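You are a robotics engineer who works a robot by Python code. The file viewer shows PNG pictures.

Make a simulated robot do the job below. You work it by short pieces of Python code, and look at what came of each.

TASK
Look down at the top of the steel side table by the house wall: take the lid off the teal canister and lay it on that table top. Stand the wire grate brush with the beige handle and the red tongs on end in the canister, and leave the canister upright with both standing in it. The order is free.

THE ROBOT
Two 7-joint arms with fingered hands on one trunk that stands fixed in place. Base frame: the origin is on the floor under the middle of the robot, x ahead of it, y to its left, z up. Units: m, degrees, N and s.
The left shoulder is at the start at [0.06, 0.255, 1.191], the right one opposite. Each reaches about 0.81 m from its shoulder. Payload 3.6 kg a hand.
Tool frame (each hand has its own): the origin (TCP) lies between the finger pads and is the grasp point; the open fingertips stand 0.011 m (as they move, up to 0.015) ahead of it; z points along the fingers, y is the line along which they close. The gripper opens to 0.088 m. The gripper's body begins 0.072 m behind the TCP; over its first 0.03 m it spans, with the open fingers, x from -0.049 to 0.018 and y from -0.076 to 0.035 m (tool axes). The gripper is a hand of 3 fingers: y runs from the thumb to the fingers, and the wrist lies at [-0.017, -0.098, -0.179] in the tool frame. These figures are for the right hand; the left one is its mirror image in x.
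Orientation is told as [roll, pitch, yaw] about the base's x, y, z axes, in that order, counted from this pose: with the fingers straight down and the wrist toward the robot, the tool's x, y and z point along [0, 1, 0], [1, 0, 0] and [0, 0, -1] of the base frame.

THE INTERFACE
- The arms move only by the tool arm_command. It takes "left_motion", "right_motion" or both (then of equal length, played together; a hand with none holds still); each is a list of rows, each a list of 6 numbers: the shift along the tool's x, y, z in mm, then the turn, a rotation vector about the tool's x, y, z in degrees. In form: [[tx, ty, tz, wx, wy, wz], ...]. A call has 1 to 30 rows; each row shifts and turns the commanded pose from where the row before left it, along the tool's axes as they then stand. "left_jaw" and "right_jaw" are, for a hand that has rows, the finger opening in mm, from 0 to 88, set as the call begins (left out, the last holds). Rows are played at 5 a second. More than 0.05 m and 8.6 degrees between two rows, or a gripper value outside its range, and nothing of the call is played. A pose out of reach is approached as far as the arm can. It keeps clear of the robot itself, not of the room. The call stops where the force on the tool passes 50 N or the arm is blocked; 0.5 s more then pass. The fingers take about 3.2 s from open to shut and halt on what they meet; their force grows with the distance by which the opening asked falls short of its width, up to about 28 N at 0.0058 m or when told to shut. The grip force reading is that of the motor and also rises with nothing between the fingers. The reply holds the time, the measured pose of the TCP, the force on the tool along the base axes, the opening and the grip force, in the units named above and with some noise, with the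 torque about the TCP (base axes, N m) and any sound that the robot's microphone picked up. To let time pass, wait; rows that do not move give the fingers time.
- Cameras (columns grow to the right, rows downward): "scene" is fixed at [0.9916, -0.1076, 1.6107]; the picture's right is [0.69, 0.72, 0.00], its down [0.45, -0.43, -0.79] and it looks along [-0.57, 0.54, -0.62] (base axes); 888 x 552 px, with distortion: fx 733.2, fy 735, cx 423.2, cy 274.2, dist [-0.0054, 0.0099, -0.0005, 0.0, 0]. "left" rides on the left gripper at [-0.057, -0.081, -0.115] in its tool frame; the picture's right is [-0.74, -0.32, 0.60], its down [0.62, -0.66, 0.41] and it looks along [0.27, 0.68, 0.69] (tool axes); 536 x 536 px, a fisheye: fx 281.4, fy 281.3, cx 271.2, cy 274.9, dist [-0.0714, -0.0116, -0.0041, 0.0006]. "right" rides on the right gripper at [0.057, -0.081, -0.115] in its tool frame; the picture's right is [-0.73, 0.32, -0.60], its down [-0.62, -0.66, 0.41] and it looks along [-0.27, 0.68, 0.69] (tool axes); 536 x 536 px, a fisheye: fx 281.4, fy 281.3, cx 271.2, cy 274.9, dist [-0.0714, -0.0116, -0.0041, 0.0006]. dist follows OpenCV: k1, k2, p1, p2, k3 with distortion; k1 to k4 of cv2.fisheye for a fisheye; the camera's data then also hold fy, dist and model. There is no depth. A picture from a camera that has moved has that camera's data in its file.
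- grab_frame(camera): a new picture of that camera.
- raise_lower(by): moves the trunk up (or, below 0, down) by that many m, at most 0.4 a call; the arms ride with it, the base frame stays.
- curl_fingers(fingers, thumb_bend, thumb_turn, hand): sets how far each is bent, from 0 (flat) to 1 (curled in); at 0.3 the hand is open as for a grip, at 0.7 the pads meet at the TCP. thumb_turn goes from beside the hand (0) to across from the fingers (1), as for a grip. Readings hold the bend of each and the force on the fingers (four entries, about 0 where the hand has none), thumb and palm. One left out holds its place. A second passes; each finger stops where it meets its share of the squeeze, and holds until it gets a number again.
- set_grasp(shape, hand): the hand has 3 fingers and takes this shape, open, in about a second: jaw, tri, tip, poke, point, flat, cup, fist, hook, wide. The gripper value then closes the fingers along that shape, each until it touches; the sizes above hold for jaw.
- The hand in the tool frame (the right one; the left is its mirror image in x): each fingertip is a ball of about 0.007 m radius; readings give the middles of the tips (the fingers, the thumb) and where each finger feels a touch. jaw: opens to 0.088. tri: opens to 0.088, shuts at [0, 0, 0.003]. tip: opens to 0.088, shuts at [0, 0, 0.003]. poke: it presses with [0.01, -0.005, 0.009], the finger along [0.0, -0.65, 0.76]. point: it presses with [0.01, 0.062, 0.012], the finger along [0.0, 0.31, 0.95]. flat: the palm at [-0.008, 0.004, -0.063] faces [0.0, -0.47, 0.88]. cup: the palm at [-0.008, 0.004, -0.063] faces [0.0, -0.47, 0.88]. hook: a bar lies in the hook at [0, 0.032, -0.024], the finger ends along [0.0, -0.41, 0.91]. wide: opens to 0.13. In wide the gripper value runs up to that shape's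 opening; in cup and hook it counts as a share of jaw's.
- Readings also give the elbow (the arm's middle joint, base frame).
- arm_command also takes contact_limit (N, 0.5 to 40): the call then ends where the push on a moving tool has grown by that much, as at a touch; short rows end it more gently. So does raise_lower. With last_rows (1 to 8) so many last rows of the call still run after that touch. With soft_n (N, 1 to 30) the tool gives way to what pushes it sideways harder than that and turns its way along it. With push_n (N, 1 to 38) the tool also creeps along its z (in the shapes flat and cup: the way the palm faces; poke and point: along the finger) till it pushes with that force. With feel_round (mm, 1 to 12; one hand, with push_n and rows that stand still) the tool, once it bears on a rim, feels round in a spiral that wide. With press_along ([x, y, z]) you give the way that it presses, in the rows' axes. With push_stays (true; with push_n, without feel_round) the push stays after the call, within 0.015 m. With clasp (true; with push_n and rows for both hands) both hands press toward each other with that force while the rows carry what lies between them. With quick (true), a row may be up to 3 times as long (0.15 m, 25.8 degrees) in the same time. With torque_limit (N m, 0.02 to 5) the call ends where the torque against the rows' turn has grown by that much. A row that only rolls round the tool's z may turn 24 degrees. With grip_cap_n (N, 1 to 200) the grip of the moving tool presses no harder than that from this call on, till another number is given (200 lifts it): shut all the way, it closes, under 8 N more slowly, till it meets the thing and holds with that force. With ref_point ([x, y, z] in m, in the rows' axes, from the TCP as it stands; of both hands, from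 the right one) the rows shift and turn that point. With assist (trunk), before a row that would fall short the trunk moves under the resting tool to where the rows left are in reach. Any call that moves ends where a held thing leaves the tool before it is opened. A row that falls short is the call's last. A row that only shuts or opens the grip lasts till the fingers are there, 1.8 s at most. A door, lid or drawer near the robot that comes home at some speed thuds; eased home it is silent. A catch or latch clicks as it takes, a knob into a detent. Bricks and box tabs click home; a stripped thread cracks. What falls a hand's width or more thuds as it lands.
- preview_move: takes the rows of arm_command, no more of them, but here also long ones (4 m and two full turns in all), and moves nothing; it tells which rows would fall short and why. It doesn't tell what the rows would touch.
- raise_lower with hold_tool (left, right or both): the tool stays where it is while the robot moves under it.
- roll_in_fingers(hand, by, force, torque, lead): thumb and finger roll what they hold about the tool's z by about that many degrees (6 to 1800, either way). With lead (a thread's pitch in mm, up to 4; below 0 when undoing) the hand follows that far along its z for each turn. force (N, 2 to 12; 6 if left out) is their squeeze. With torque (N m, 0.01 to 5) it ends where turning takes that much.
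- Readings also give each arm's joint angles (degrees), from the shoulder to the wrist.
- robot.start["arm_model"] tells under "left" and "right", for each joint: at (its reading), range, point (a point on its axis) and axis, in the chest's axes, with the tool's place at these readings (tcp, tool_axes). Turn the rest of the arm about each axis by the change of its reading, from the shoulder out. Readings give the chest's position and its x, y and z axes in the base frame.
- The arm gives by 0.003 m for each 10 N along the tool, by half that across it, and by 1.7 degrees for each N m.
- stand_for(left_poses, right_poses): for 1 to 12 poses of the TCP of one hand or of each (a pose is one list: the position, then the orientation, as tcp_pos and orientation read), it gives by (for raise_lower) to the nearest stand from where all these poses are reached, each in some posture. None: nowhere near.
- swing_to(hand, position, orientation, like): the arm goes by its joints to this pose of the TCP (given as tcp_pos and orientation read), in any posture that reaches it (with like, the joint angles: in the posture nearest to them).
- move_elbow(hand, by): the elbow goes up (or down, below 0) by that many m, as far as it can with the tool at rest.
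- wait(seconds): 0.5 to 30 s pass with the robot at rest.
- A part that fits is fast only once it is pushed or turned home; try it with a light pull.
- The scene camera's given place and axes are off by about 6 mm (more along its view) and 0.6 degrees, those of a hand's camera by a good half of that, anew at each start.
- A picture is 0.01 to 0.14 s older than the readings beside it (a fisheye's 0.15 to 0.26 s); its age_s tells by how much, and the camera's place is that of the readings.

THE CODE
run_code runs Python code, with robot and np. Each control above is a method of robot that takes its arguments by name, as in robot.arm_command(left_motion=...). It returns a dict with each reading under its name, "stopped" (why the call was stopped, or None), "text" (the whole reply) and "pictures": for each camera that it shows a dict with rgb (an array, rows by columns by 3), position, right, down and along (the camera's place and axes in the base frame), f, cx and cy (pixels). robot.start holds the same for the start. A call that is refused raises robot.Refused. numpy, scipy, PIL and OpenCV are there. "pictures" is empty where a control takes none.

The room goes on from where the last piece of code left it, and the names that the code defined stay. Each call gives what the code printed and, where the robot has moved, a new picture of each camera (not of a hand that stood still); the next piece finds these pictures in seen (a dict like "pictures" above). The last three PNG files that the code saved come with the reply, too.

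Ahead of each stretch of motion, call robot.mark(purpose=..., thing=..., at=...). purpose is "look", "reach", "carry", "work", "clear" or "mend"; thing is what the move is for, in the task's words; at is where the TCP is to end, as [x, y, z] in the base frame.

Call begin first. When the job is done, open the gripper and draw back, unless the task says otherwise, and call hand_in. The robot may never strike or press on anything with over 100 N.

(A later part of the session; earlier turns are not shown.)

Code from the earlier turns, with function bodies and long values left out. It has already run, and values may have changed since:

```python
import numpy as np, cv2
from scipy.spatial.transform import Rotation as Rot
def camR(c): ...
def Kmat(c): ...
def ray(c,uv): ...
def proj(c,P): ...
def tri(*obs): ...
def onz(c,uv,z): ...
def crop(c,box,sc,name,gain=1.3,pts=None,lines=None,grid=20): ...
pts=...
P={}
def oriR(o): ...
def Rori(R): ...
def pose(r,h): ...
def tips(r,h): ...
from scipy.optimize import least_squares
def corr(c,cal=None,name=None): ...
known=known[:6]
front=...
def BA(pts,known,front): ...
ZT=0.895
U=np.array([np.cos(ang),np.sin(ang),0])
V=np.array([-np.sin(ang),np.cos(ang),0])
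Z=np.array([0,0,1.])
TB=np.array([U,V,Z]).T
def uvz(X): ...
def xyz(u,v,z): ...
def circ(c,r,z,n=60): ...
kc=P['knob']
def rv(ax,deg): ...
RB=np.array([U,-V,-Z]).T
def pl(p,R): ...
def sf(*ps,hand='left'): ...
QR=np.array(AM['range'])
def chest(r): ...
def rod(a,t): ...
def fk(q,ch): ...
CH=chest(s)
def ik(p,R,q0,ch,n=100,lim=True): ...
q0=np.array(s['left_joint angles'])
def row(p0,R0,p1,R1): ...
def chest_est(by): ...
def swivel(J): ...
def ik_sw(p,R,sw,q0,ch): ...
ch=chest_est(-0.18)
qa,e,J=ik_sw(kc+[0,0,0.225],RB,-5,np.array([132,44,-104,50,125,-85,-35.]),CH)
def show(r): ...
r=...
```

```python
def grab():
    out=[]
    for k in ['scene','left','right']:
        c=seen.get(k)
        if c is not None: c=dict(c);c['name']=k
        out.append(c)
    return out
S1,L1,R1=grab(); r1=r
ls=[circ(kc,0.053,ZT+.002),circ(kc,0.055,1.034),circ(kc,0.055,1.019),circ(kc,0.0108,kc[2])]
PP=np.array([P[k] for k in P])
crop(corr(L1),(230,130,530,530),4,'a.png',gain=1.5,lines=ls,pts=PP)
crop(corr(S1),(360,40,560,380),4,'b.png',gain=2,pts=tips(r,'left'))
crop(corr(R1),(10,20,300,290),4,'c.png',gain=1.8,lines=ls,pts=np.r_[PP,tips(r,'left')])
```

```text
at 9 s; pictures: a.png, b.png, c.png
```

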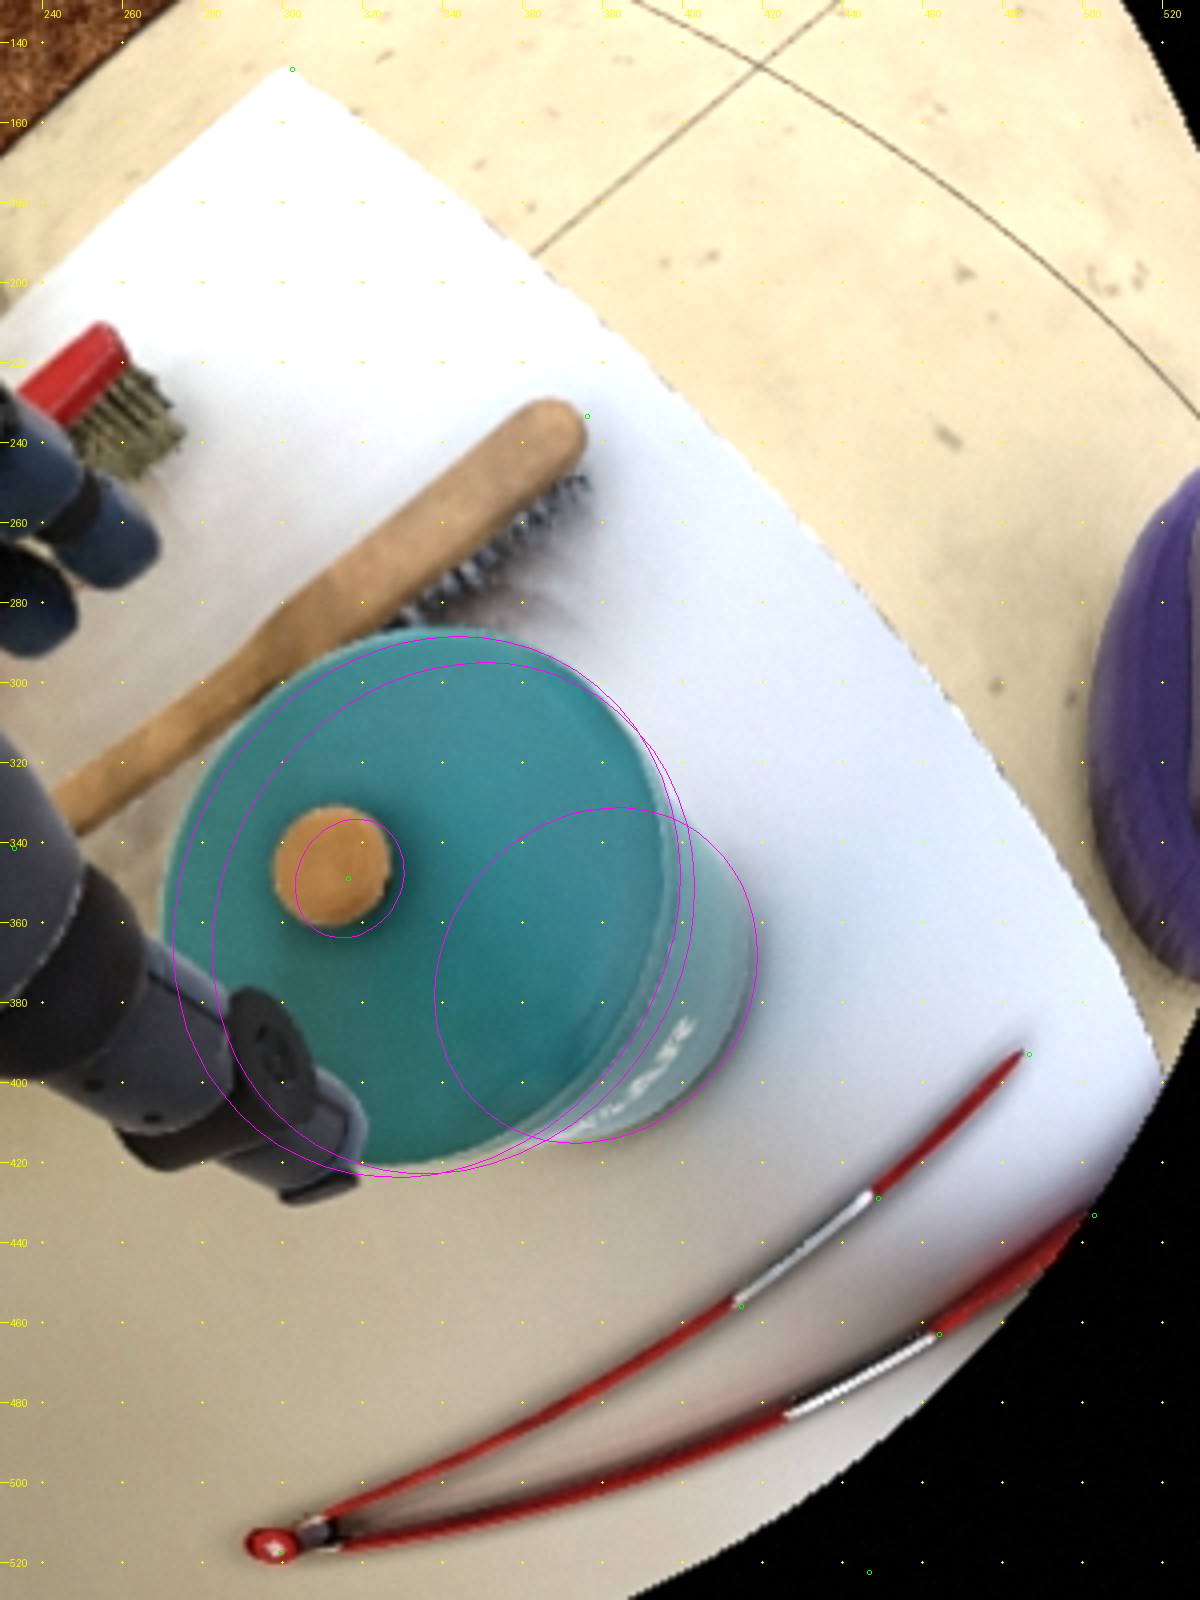

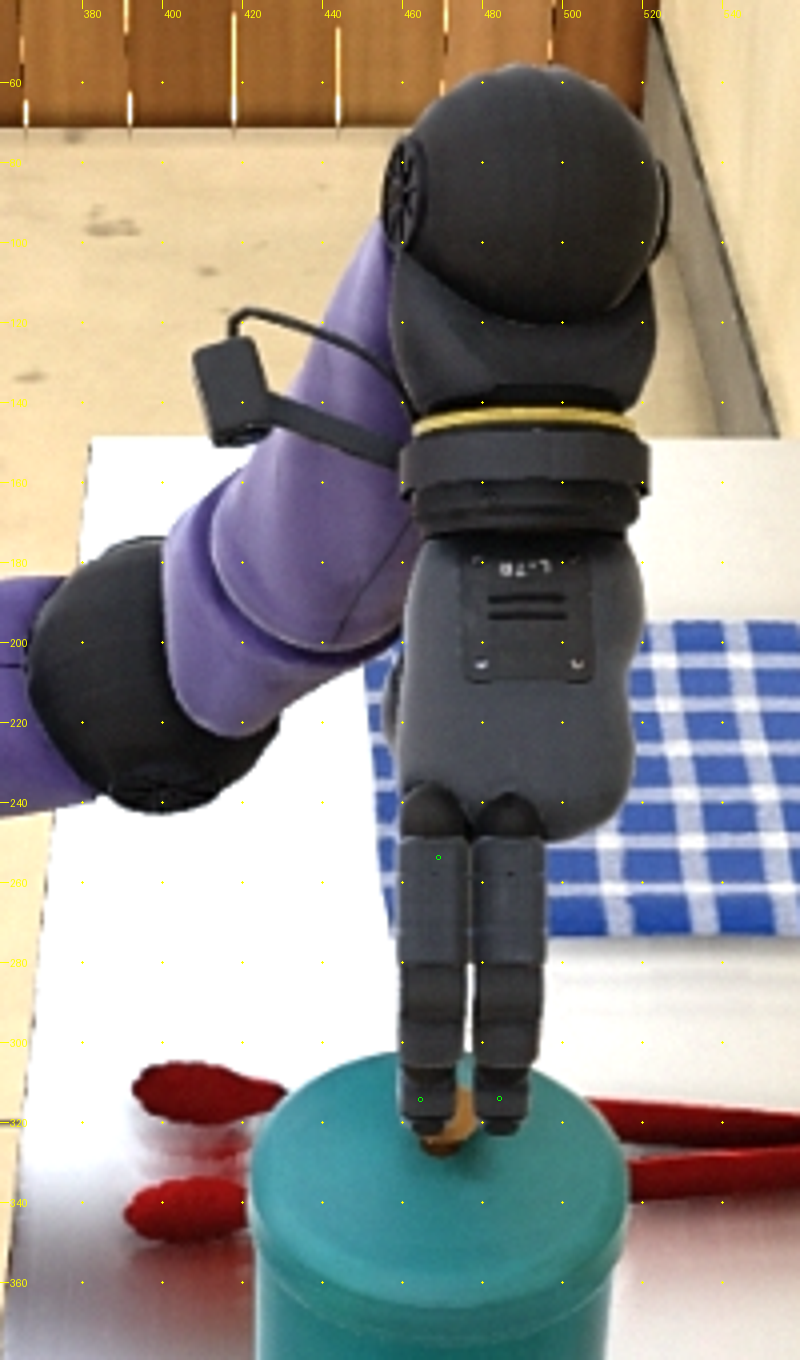

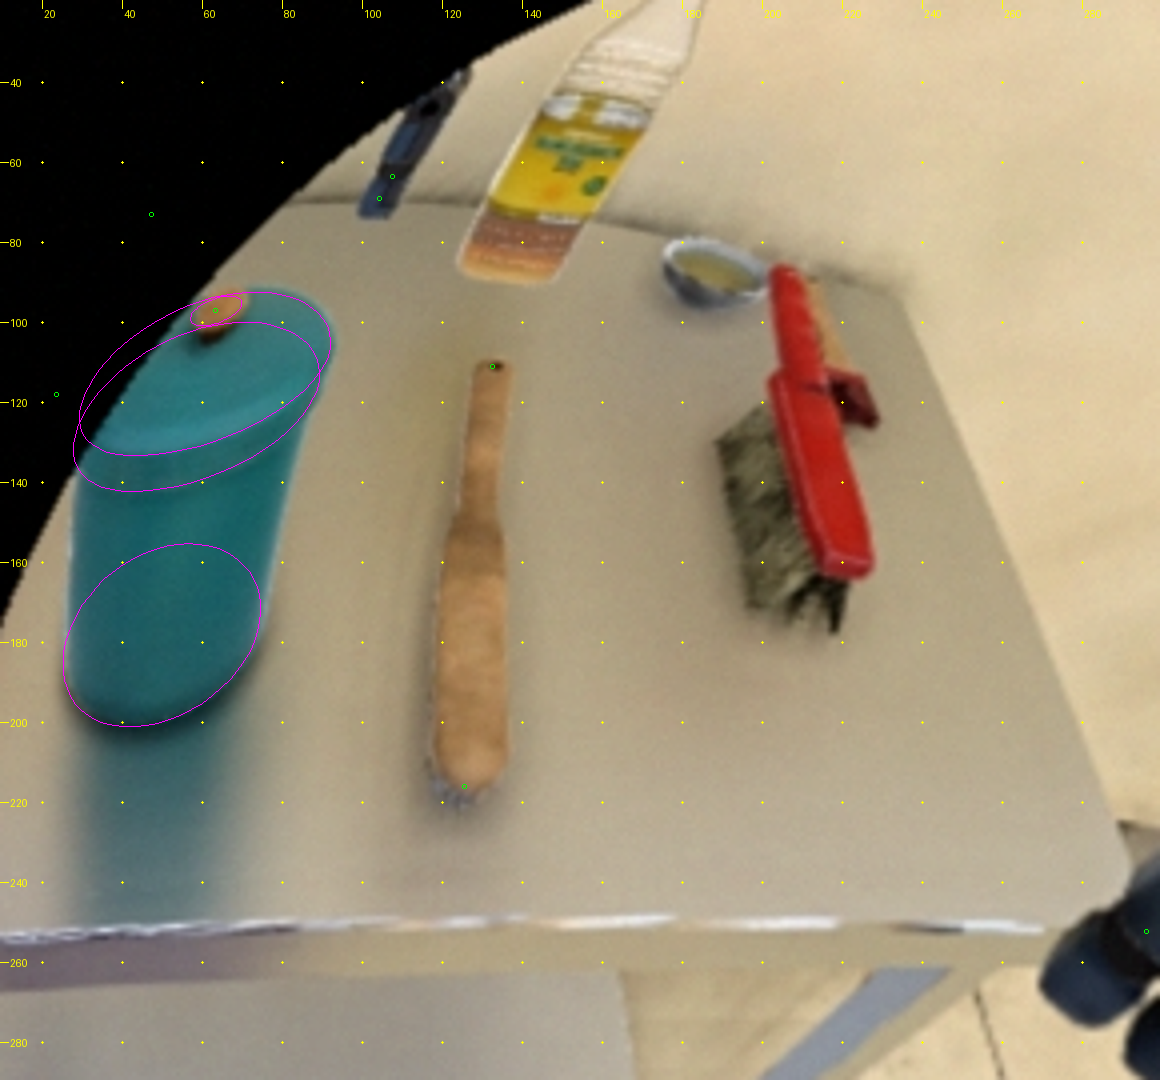

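```python
pts['knob']+=[(L1,(312.3,346)),(R1,(64,97))]
pts['tpivot']+=[(L1,(297.3,516))]
pts['ttip1']+=[(L1,(485.3,392.3))]
pts['tsil1']+=[(L1,(447.7,427.8))]
pts['tsil2']+=[(L1,(463,463))]
pts['tgrip1']+=[(L1,(413.2,455))]
pts['corner']+=[(L1,(301.5,147))]
pts['bhole']+=[(R1,(132.8,111.2))]
for X,uv in zip(tips(r1,'left'),[(465.7,314.5),(485,314.3)]): known.append((S1,X,uv,1.2))
o=BA(pts,known,front)
for k in ['knob','bhole','bheadend','tpivot','ttip1','ttip2','tsil1','tsil2']: print(k,uvz(P[k]))
```

```text
scene [ 1.0091  0.3129 -4.4172] [0.2538 0.4704 0.5765]
left [ 2.7697 -1.8037 -5.2891] [ 0.0825 -0.1169 -0.1964]
right [-0.0947 -2.122  -3.177 ] [0.2073 0.0154 0.1305]
knob [0.5813 0.3685 1.0587] [0.0009 0.0008 0.0011] [array([-0. ,  0.3]), array([-0.1, -0.2]), array([-0. , -0.1]), array([0.8, 0.3]), array([ 0.1, -0.1])]
bhole [0.7935 0.376  0.9392] [0.0012 0.0014 0.0017] [array([-0.1, -0. ]), array([-0.1,  0.1]), array([-0. ,  0.2]), array([ 0.2, -0.2])]
bheadend [0.6118 0.1934 0.9277] [0.0018 0.0018 0.003 ] [array([-0.4, -0.6]), array([0.1, 0.6]), array([ 0.7, -0.4])]
tpivot [0.5926 0.5847 0.9288] [0.0012 0.0019 0.002 ] [array([0.5, 0.2]), array([-0.1, -0.8]), array([-0.4,  0.4]), array([0.3, 0.3])]
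ttip1 [0.432  0.3764 0.9134] [0.001  0.001  0.0018] [array([0. , 0.5]), array([-0. , -0.4]), array([-0.4,  0. ]), array([-0. , -0.1])]
ttip2 [0.3837 0.424  0.9125] [0.0012 0.0013 0.002 ] [array([-0.,  0.]), array([-0.,  0.])]
tsil2 [0.4259 0.46   0.9146] [0.0011 0.0012 0.002 ] [array([-0.1,  0.1]), array([-0.3,  0. ]), array([ 0.2, -0.2])]
tsil1 [0.4675 0.419  0.9152] [0.0011 0.0012 0.0029] [array([ 0.1, -0.2]), array([-0.,  0.]), array([-0.1,  0.3])]
tgrip1 [0.4961 0.4553 0.9183] [0.0012 0.0014 0.0032] [array([-0. , -0.2]), array([-0. ,  0.2]), array([-0.1,  0.2])]
corner [ 0.8374 -0.0814  0.8975] [0.0032 0.0029 0.0028] [array([-0.1,  0.3]), array([ 0.3, -0.3]), array([ 0.3, -0.3])]
clothA [0.3778 0.5674 0.9007] [0.0014 0.0019 0.0023] [array([ 0.2, -0.1]), array([ 0.2, -0. ])]
clothB [0.2098 0.7257 0.8983] [0.0026 0.0035 0.0036] [array([-0.3,  0.2]), array([-0.3,  0. ])]
botcap [0.9442 0.5189 1.162 ] [0.0123 0.0059 0.0061] [array([-0.2, -0.1]), array([-0.1,  0.2])]
cl0 [0.2558 0.7245 0.9028] [0.0023 0.0032 0.0032] [array([ 0.2, -0.2]), array([ 0.2, -0. ])]
cl1 [0.3023 0.6781 0.9021] [0.0019 0.0026 0.0028] [array([ 0.1, -0.1]), array([ 0.2, -0. ])]
cl2 [0.3495 0.6291 0.9014] [0.0016 0.0022 0.0025] [array([-0.,  0.]), array([-0.,  0.])]
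cl3 [0.3019 0.7758 0.9002] [0.0022 0.0033 0.0031] [array([-0.1,  0.1]), array([-0.1,  0. ])]
cl4 [0.3492 0.8271 0.8989] [0.0021 0.0034 0.003 ] [array([ 0., -0.]), array([0., 0.])]
corner2 [0.4094 1.183  0.8974] [0.0042 0.0077 0.0029] [array([-0.2,  0.4]), array([-0.3, -0. ])]
table 0.897402628747061 45.31429266695939 0.5305745709223493 [0.0028 0.0026 0.001 ] 15.140947352120504
knob [ 0.6708 -0.154   1.0587]
bhole [ 0.8254 -0.2995  0.9392]
bheadend [ 0.5678 -0.2988  0.9277]
tpivot [ 0.8324 -0.01    0.9288]
ttip1 [ 0.5714 -0.0423  0.9134]
ttip2 [0.5712 0.0255 0.9125]
tsil1 [ 0.6266 -0.0376  0.9152]
tsil2 [0.6265 0.0208 0.9146]
at 9 s; pictures: none, as the robot has not moved
```

```python
kc=P['knob'].copy(); ZT=0.897
from scipy.spatial.transform import Slerp
from scipy.interpolate import CubicSpline,PchipInterpolator
def line(p0,R0,p1,R1,n,ease=True):
    w=Rot.from_matrix(R0.T@R1).as_rotvec(); t=np.arange(1,n+1)/n
    if ease: t=0.35*t+0.65*(1-np.cos(np.pi*t))/2
    return [(p0+(p1-p0)*a,R0@Rot.from_rotvec(w*a).as_matrix()) for a in t]
def torows(p,R,ps):
    out=[]
    for p1,R1 in ps: out.append(row(p,R,p1,R1)); p,R=p1,R1
    return out
def go(p1,R1,n,ease=True,still=0,**kw):
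    global r
    p,R=pose(r,'left'); rows=torows(p,R,line(p,R,np.array(p1,float),R if R1 is None else R1,n,ease))+[[0]*6]*still
    r=robot.arm_command(left_motion=rows,**kw); show(r); return r
def jaw(mm,n=3,**kw):
    global r
    r=robot.arm_command(left_motion=[[0]*6]*n,left_jaw=mm,**kw); show(r); print(r['left_fingertips']); return r
def mark(purpose,thing,at): robot.mark(purpose=purpose,thing=thing,at=[round(float(a),4) for a in at])
go([kc[0],kc[1],1.063],RB,8,left_jaw=42)
print(r['left_fingertips'])
```

```text
stop None t 10.7 p [0.5817, 0.3685, 1.0632] uv [ 0.6711 -0.1543  1.0632] o [-0.2, -0.1, -44.7] 
 F [0.1, 0.6, 0.7] M [-0.02, 0.02, 0.0] gap 0.0416 gf 0.0 [0.0, 0.1, 0.0, 0.1, 0.1, 0.1] 
 q [107.9, 54.0, -43.4, 79.7, 94.1, -102.2, -15.6] el [0.3211, 0.4944, 1.0347] chest [0.1102, 0.0019, 1.0114]
  ["left joints allow a turn about the tool's z of: [50.0, -160.0]"]
[[-0.0107, 0.0281, 0.0033], [0.0096, 0.0283, 0.0027], [0.0002, -0.0293, 0.0028]]
at 11 s; pictures: scene, left
```

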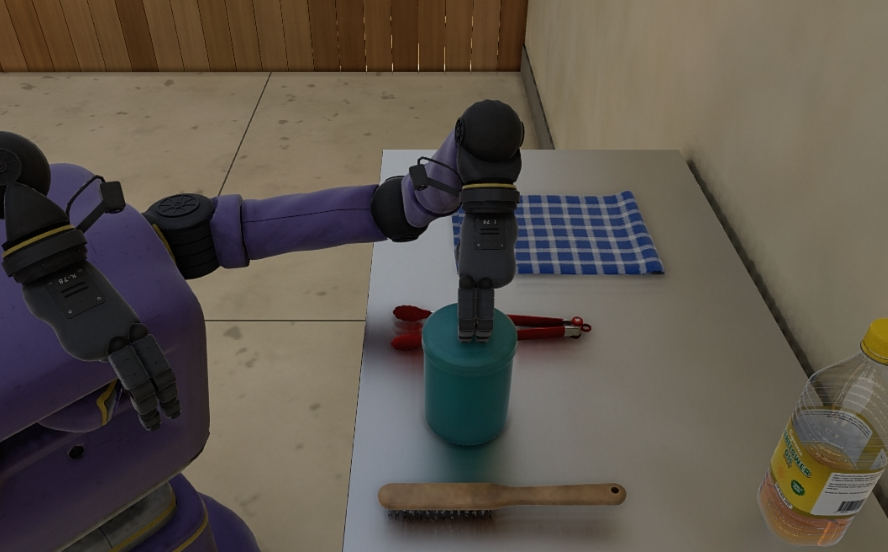

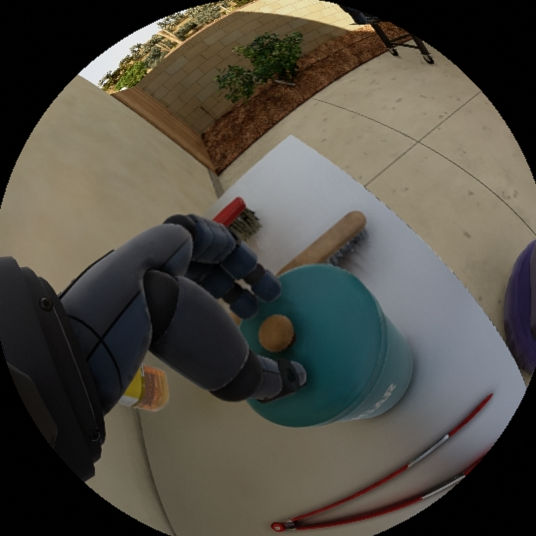

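```python
S2,L2,_=grab(); r2=r
ls=[circ(kc,0.053,ZT+.002),circ(kc,0.055,1.0355),circ(kc,0.0112,kc[2])]
crop(corr(L2),(200,230,430,440),6,'a.png',gain=1.6,lines=ls,pts=tips(r,'left'))
g=robot.grab_frame(camera='right'); R2=dict(g['pictures']['right']);R2['name']='right'
crop(corr(R2),(20,50,130,150),10,'b.png',gain=2,lines=ls,pts=tips(r,'left'))
```

```text
at 11 s; pictures: a.png, b.png
```

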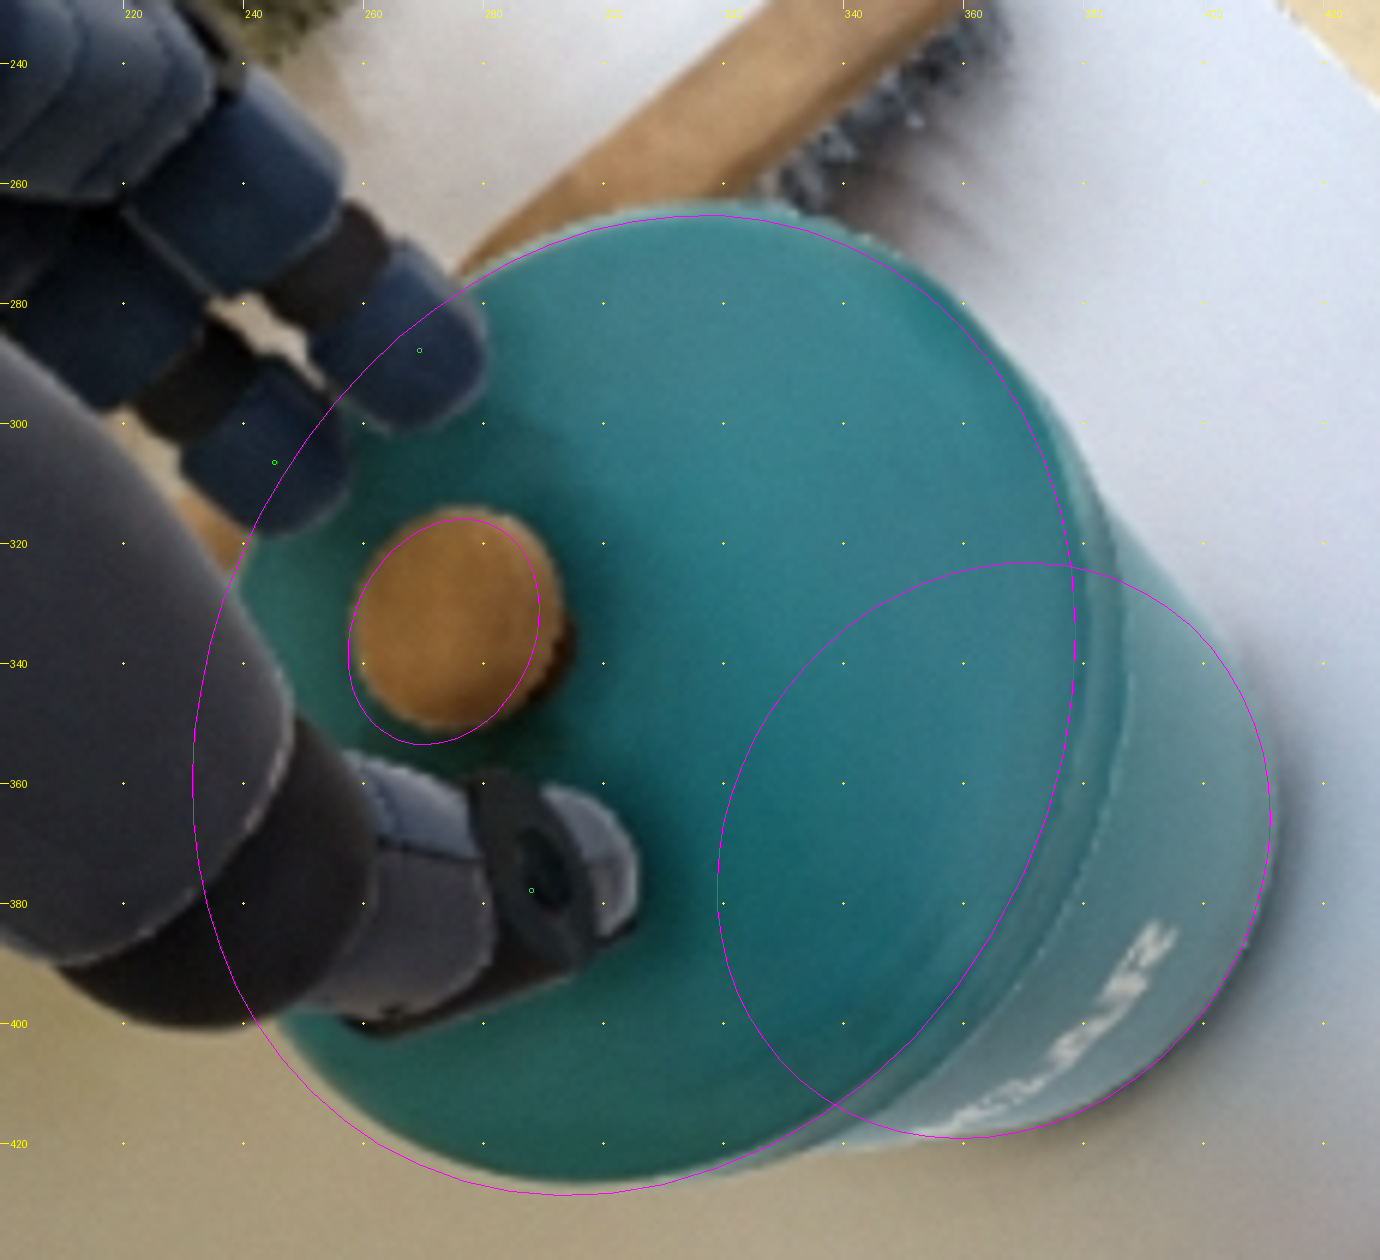

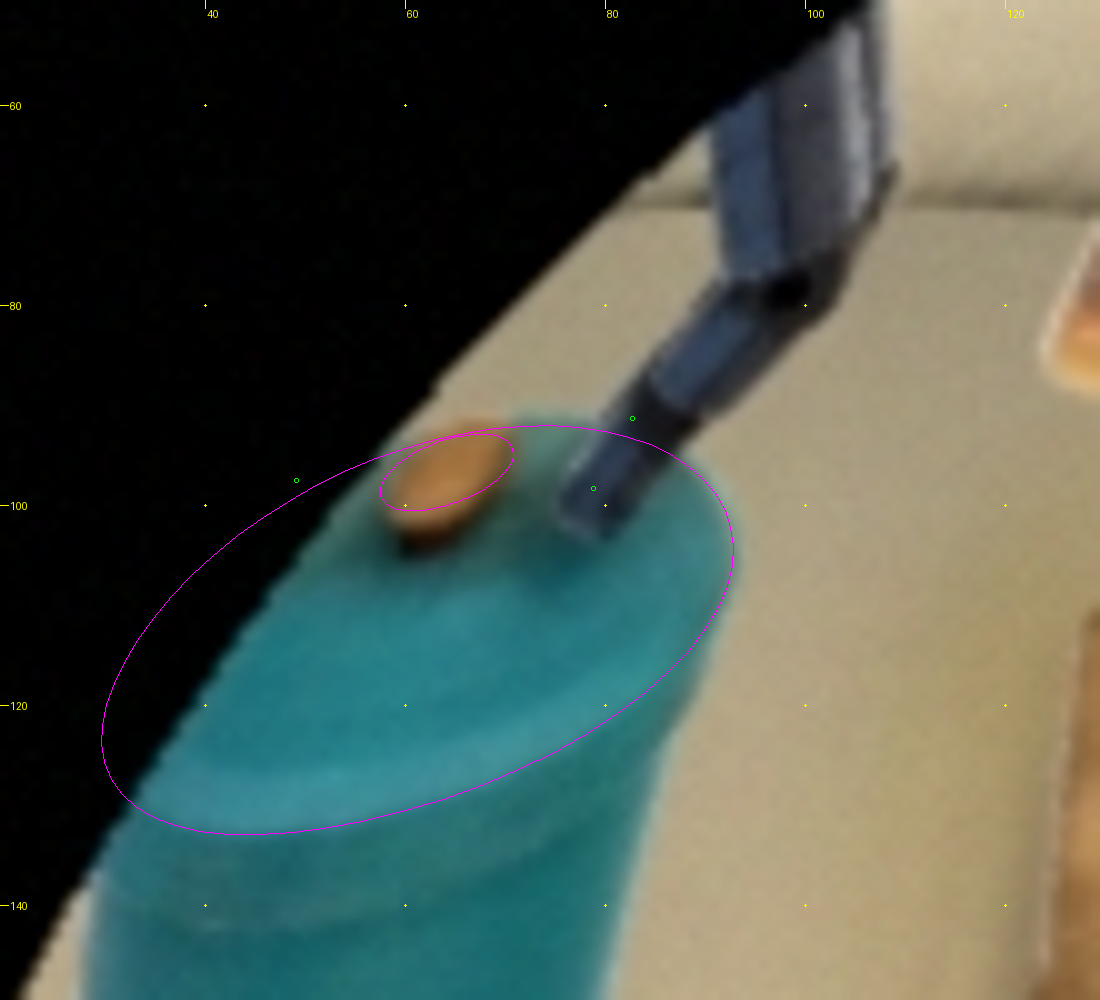

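```python
kc=kc-0.0006*U-0.0005*V
go([kc[0],kc[1],1.0585],RB,2,still=6,left_jaw=0,grip_cap_n=16)
print(r['left_fingertips']);print(r['text'])
```

```text
stop None t 12.8 p [0.5805, 0.3685, 1.0587] uv [ 0.6703 -0.1534  1.0587] o [0.1, 0.1, -44.6] 
 F [-0.1, -0.9, 2.8] M [0.05, 0.08, -0.03] gap 0.0109 gf 16.0 [11.4, 5.0, 0.0, 0.0, 18.5, 0.0] 
 q [107.3, 54.4, -43.3, 80.8, 94.0, -101.7, -15.4] el [0.321, 0.5011, 1.0344] chest [0.1098, 0.0016, 1.0115]
  ["left joints allow a turn about the tool's z of: [50.0, -160.0]"]
[[-0.0099, 0.0114, 0.0026], [0.0096, 0.0109, 0.0032], [0.0006, -0.0166, 0.002]]
time_s: 12.8
left_tcp_pos: [0.5805, 0.3685, 1.0587]
left_orientation: [0.1, 0.1, -44.6]
left_force: [-0.1, -0.9, 2.8]
left_mean force: [-0.9, 0.59, 3.92]
left_moment: [0.05, 0.08, -0.03]
left_finger_gap: 0.0109
left_gripper_force: 16.0
left_shape: jaw
left_bend: [0.67, 0.63, 1.0]
left_finger forces: [11.4, 5.0, 0.0, 0.0, 18.5, 0.0]
left_fingertips: [[-0.0099, 0.0114, 0.0026], [0.0096, 0.0109, 0.0032], [0.0006, -0.0166, 0.002]]
left_touch: [[-0.0076, 0.0088, 0.0027], [0.0075, 0.0082, 0.0019], [-0.0014, -0.0134, 0.0053]]
left_joint angles: [107.3, 54.4, -43.3, 80.8, 94.0, -101.7, -15.4]
left_elbow: [0.321, 0.5011, 1.0344]
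right_tcp_pos: [0.4745, 0.029, 1.1281]
right_orientation: [-0.1, 0.3, 0.0]
right_force: [0.0, 0.7, -0.2]
right_mean force: [-0.14, 0.02, 0.01]
right_moment: [-0.01, -0.01, 0.01]
right_finger_gap: 0.0877
right_gripper_force: 0.1
right_shape: jaw
right_bend: [0.3, 0.3, 0.97]
right_finger forces: [0.0, 0.0, 0.0, 0.1, 0.0, 0.2]
right_fingertips: [[0.0099, 0.0513, 0.0033], [-0.0102, 0.0515, 0.0031], [0.0001, -0.0515, 0.001]]
right_joint angles: [142.4, 5.9, -72.2, 88.6, -91.1, 107.9, -97.6]
right_elbow: [0.3709, -0.2604, 1.2027]
left joints allow a turn about the tool's z of: [50.0, -160.0]
trunk travel left (down, up): [-0.155, 0.602]
chest position: [0.1098, 0.0016, 1.0115]
chest axes: [[0.9603, -0.0003, -0.2788], [0.0, 1.0, -0.001], [0.2788, 0.001, 0.9603]]
at 13 s; pictures: scene, left
```

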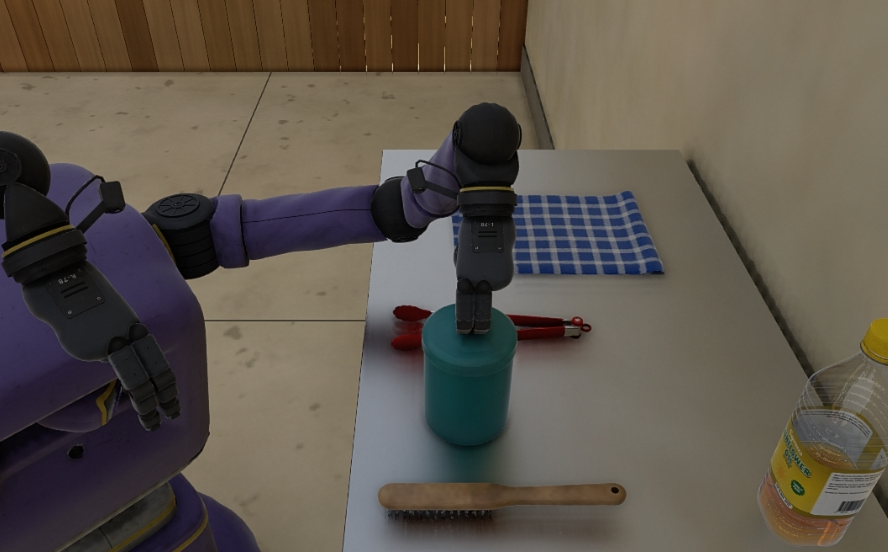

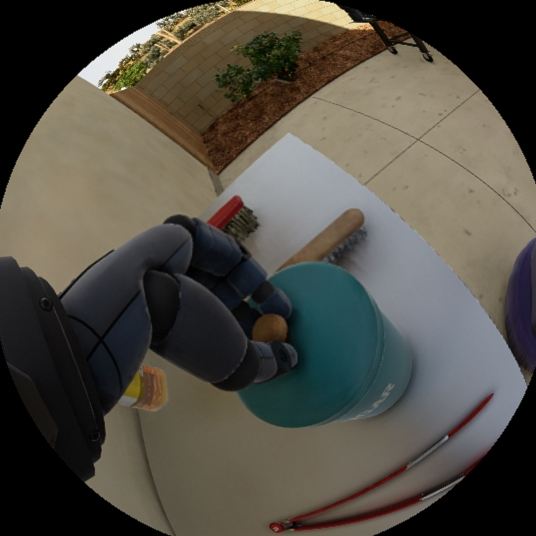

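```python
mark('work','lid of the teal canister',[kc[0],kc[1],1.095])
go([kc[0],kc[1],1.0725],RB,5,still=2)
print(r.get('left_mean force'),r.get('left_touch'))
def shots():
    out=[]
    for k in ['scene','left','right']:
        c=dict(robot.grab_frame(camera=k)['pictures'][k]);c['name']=k;out.append(c)
    return out
S3,L3,R3=shots()
ls=[circ(kc,0.053,ZT+.002),circ(kc,0.055,1.0355+0.014),circ(kc,0.055,1.0205+0.014)]
crop(corr(S3),(400,265,540,460),5,'a.png',gain=1.8,lines=ls)
crop(corr(R3),(10,60,130,220),6,'b.png',gain=2,lines=ls)
```

```text
stop None t 14.3 p [0.582, 0.3661, 1.0712] uv [ 0.6696 -0.1562  1.0712] o [0.1, 0.0, -44.6] 
 F [1.0, -1.4, -0.6] M [0.01, 0.02, 0.01] gap 0.01 gf 16.2 [11.2, 6.7, 0.0, 0.1, 17.8, 0.1] 
 q [109.3, 53.1, -43.3, 78.9, 93.6, -103.2, -15.4] el [0.3268, 0.4916, 1.0392] chest [0.1102, 0.0019, 1.0114]
  ["left joints allow a turn about the tool's z of: [50.0, -160.0]", 'heard: pop']
[0.09, 0.12, -0.4] [[-0.0066, 0.0075, 0.0028], [0.007, 0.0089, 0.0042], [-0.0012, -0.0127, 0.0024]]
at 14 s; pictures: scene, left, a.png, b.png
```

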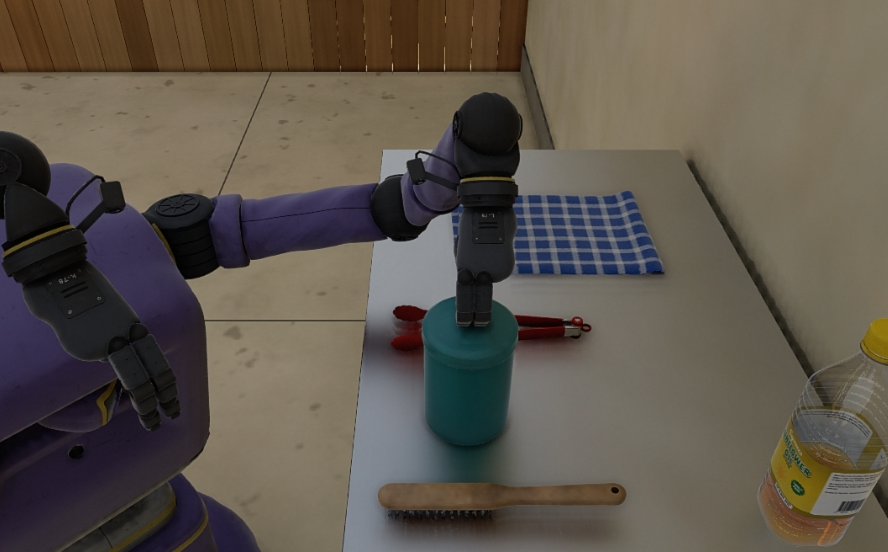

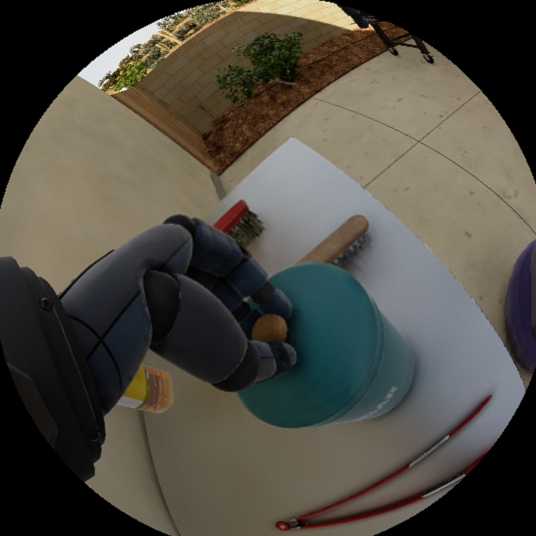

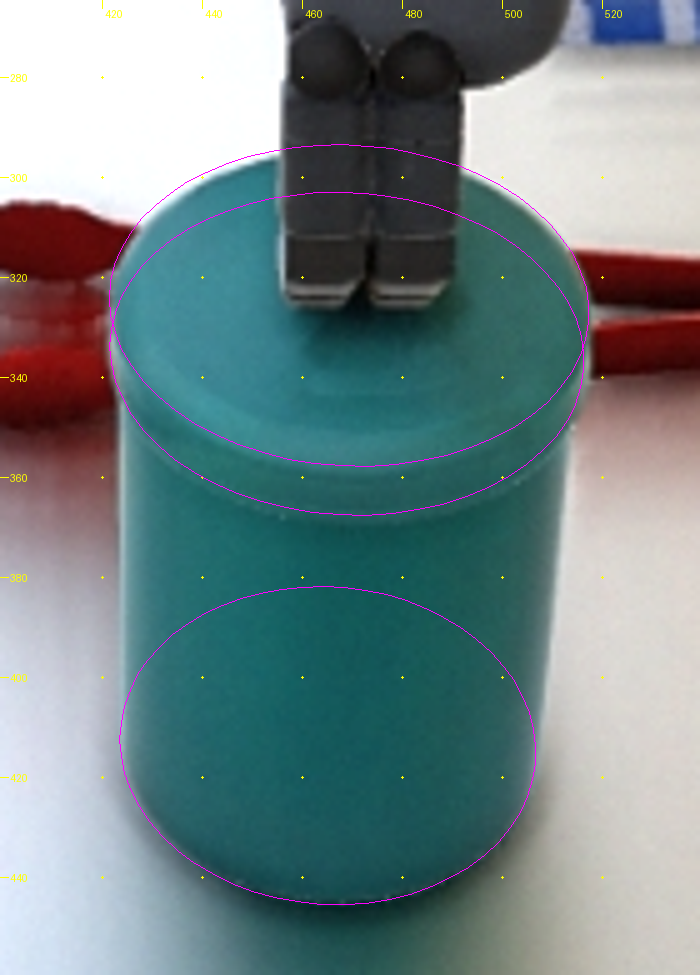

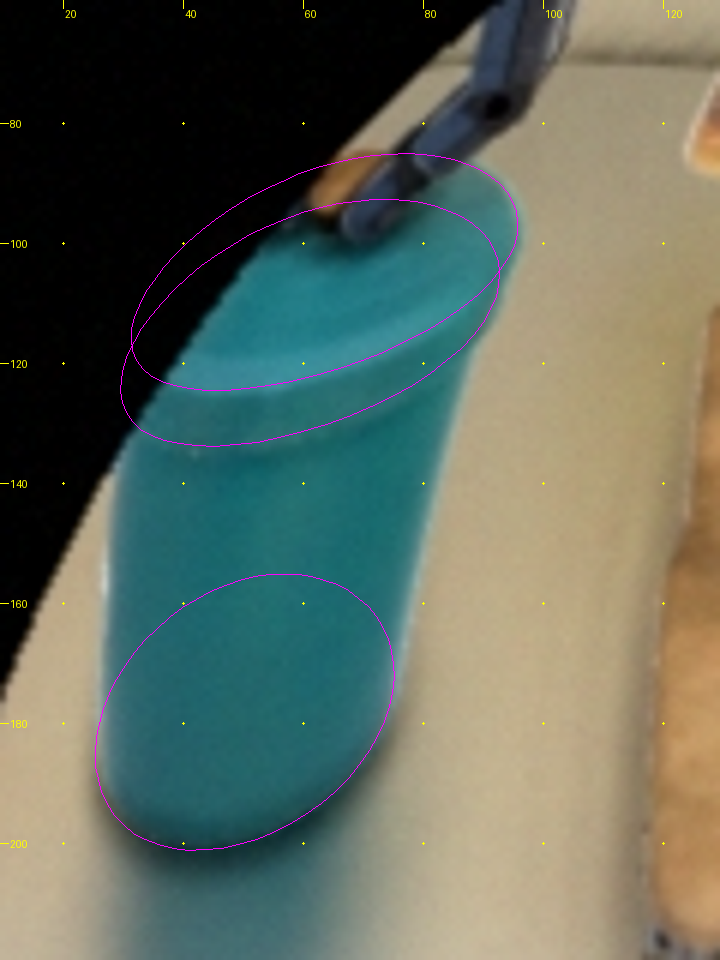

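```python
def spline(wps,n):
    # wps: list of (p,R) including the start; returns n eased poses
    Ps=np.array([w[0] for w in wps]); R0_=wps[0][1]
    W=np.array([Rot.from_matrix(w[1]@R0_.T).as_rotvec() for w in wps])
    d=np.r_[0,np.cumsum(np.sqrt((np.diff(Ps,axis=0)**2).sum(1)+(0.2**2)*(np.diff(W,axis=0)**2).sum(1)))]
    f=PchipInterpolator(d/d[-1],np.c_[Ps@TB,W@TB]); t=np.arange(1,n+1)/n; t=0.35*t+0.65*(1-np.cos(np.pi*t))/2
    return [(TB@x[:3],Rot.from_rotvec(TB@x[3:]).as_matrix()@R0_) for x in f(t)]
def plan(wps,n):
    p,R=pose(r,'left'); ps=spline([(p,R)]+wps,n); rows=torows(p,R,ps); a=np.array(rows)
    t=robot.preview_move(left_motion=rows)['text'].split('\n')[0]
    print('max step',np.linalg.norm(a[:,:3],axis=1).max(),np.linalg.norm(a[:,3:],axis=1).max(),t)
    return ps,rows,t.startswith('every')
ps,rows,ok=plan([(xyz(*w),RB) for w in [(0.670,-0.155,1.089),(0.70,-0.125,1.098),(0.752,-0.082,1.093),(0.787,-0.08,1.06),(0.80,-0.118,0.99),(0.802,-0.136,0.95)]],24)
for p,R in ps: print(uvz(p),round(np.linalg.norm((p-kc)[:2])-0.108,3),round(p[2]-0.038-1.034,3))
if ok:
    mark('carry','lid of the teal canister',xyz(0.802,-0.136,0.935))
    r=robot.arm_command(left_motion=rows);show(r)
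```

```text
max step 19.27461166180451 0.06382521604865378 every row is in reach
[ 0.6696 -0.156   1.0777] -0.106 0.006
[ 0.6698 -0.1556  1.0852] -0.107 0.013
[ 0.6703 -0.1545  1.09  ] -0.108 0.018
[ 0.6747 -0.1497  1.0933] -0.101 0.021
[ 0.6836 -0.1407  1.0961] -0.089 0.024
[ 0.6951 -0.1295  1.0978] -0.073 0.026
[ 0.7058 -0.1193  1.0979] -0.058 0.026
[ 0.7173 -0.1072  1.0974] -0.041 0.025
[ 0.7298 -0.0947  1.0963] -0.024 0.024
[ 0.7427 -0.0851  1.0946] -0.008 0.023
[ 0.7557 -0.0817  1.0919] 0.004 0.02
[ 0.7705 -0.0806  1.0819] 0.017 0.01
[ 0.7831 -0.0801  1.0674] 0.027 -0.005
[ 0.7891 -0.0807  1.0538] 0.032 -0.018
[ 0.7928 -0.0861  1.0402] 0.032 -0.032
[ 0.7956 -0.0946  1.0263] 0.031 -0.046
[ 0.7977 -0.104   1.0128] 0.029 -0.059
[ 0.7991 -0.1124  1.0001] 0.028 -0.072
[ 0.8001 -0.1187  0.9885] 0.027 -0.083
[ 0.8009 -0.1236  0.9782] 0.026 -0.094
[ 0.8014 -0.1278  0.969 ] 0.026 -0.103
[ 0.8018 -0.1312  0.9612] 0.026 -0.111
[ 0.8019 -0.134   0.9548] 0.025 -0.117
[ 0.802 -0.136  0.95 ] 0.025 -0.122
stop None t 20.0 p [0.6606, 0.4738, 0.9527] uv [ 0.8014 -0.1363  0.9527] o [0.1, 0.0, -44.6] 
 F [-0.5, -0.1, 0.9] M [-0.02, 0.01, -0.03] gap 0.01 gf 15.7 [12.7, 5.8, 0.0, 0.0, 17.8, 0.0] 
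 q [102.7, 49.4, -46.0, 46.9, 87.3, -93.6, -48.0] el [0.346, 0.4792, 1.0166] chest [0.1106, 0.0017, 1.0126]
  ["left joints allow a turn about the tool's z of: [10.0, -170.0]"]
at 20 s; pictures: scene, left
```

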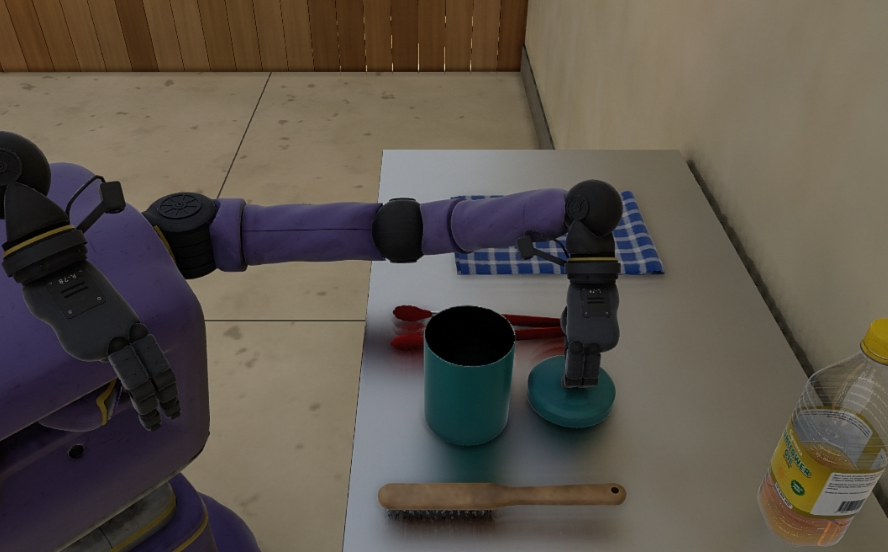

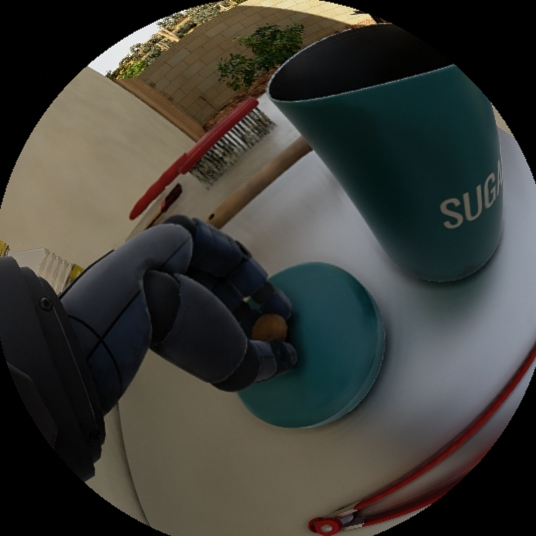

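```python
S4,L4,_=grab(); r4=r
r=robot.arm_command(left_motion=[[0,0,d,0,0,0] for d in [4,4,3,2,2,1.5,1.5,1.5,1.5,1.5,1.5]],contact_limit=3);show(r)
```

```text
stop stopped in row 7 (left hand): the force on the tool changed by as much as was asked; the commanded pose now lies on the row's line, as far along as the tool got t 21.9 p [0.6624, 0.4762, 0.939] uv [ 0.8044 -0.1359  0.939 ] o [0.1, 0.0, -44.6] 
 F [-0.3, 0.2, -0.1] M [-0.02, 0.01, 0.03] gap 0.0101 gf 15.8 [13.7, 5.8, 0.0, 0.0, 18.6, 0.0] 
 q [100.2, 50.1, -45.4, 48.5, 87.7, -92.3, -48.0] el [0.3429, 0.4812, 1.0072] chest [0.1106, 0.0017, 1.0126]
  ["left joints allow a turn about the tool's z of: [10.0, -170.0]", "stopped in row 7 (left hand): the force on the tool changed by as much as was asked; the commanded pose now lies on the row's line, as far along as the tool got"]
at 22 s; pictures: scene, left
```

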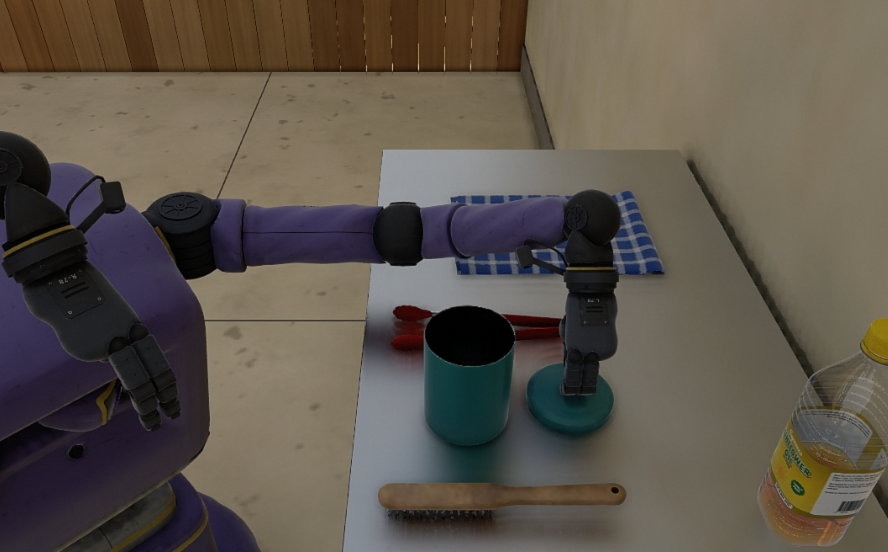

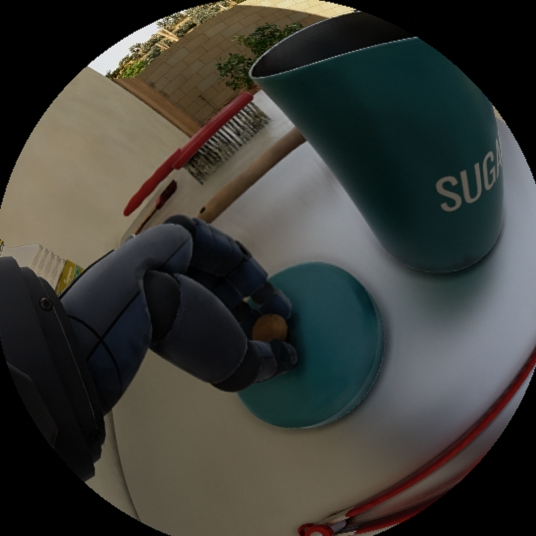

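```python
S5,L5,_=grab(); r5=r; ZT=0.899
CH2=chest(r); p,R,J,A=fk(r['left_joint angles'],CH2); print(p,J,swivel(J))
ls=[circ(kc,0.053,ZT+.002),circ(kc,0.0525,1.0335)]
def box(u0,u1,v0,v1,z0,z1):
    return [np.array([xyz(u0,v0,z),xyz(u1,v0,z),xyz(u1,v1,z),xyz(u0,v1,z),xyz(u0,v0,z)]) for z in (z0,z1)]
def dens(Ls): return [np.concatenate([np.linspace(a,b,20) for a,b in zip(L[:-1],L[1:])]) for L in Ls]
lb=dens(box(0.715,0.838,-0.309,-0.289,0.923,0.939))
crop(corr(S5),(360,170,660,540),4,'a.png',gain=1.8,lines=ls+lb+[J])
crop(corr(L5),(170,0,520,290),4,'b.png',gain=2.3,lines=ls+lb,pts=[P['bhole']])
crop(corr(L4),(170,0,520,290),4,'c.png',gain=2.3,lines=ls+lb,pts=[P['bhole']])
```

```text
[0.6589 0.4738 0.9406] [[0.1269 0.1866 1.0086]
 [0.1269 0.2546 1.0086]
 [0.1866 0.3264 1.0025]
 [0.344  0.4806 1.007 ]
 [0.4275 0.5214 1.0336]
 [0.6005 0.5539 1.1196]
 [0.6241 0.5308 1.0757]] -38.95246568758303
at 22 s; pictures: a.png, b.png, c.png
```

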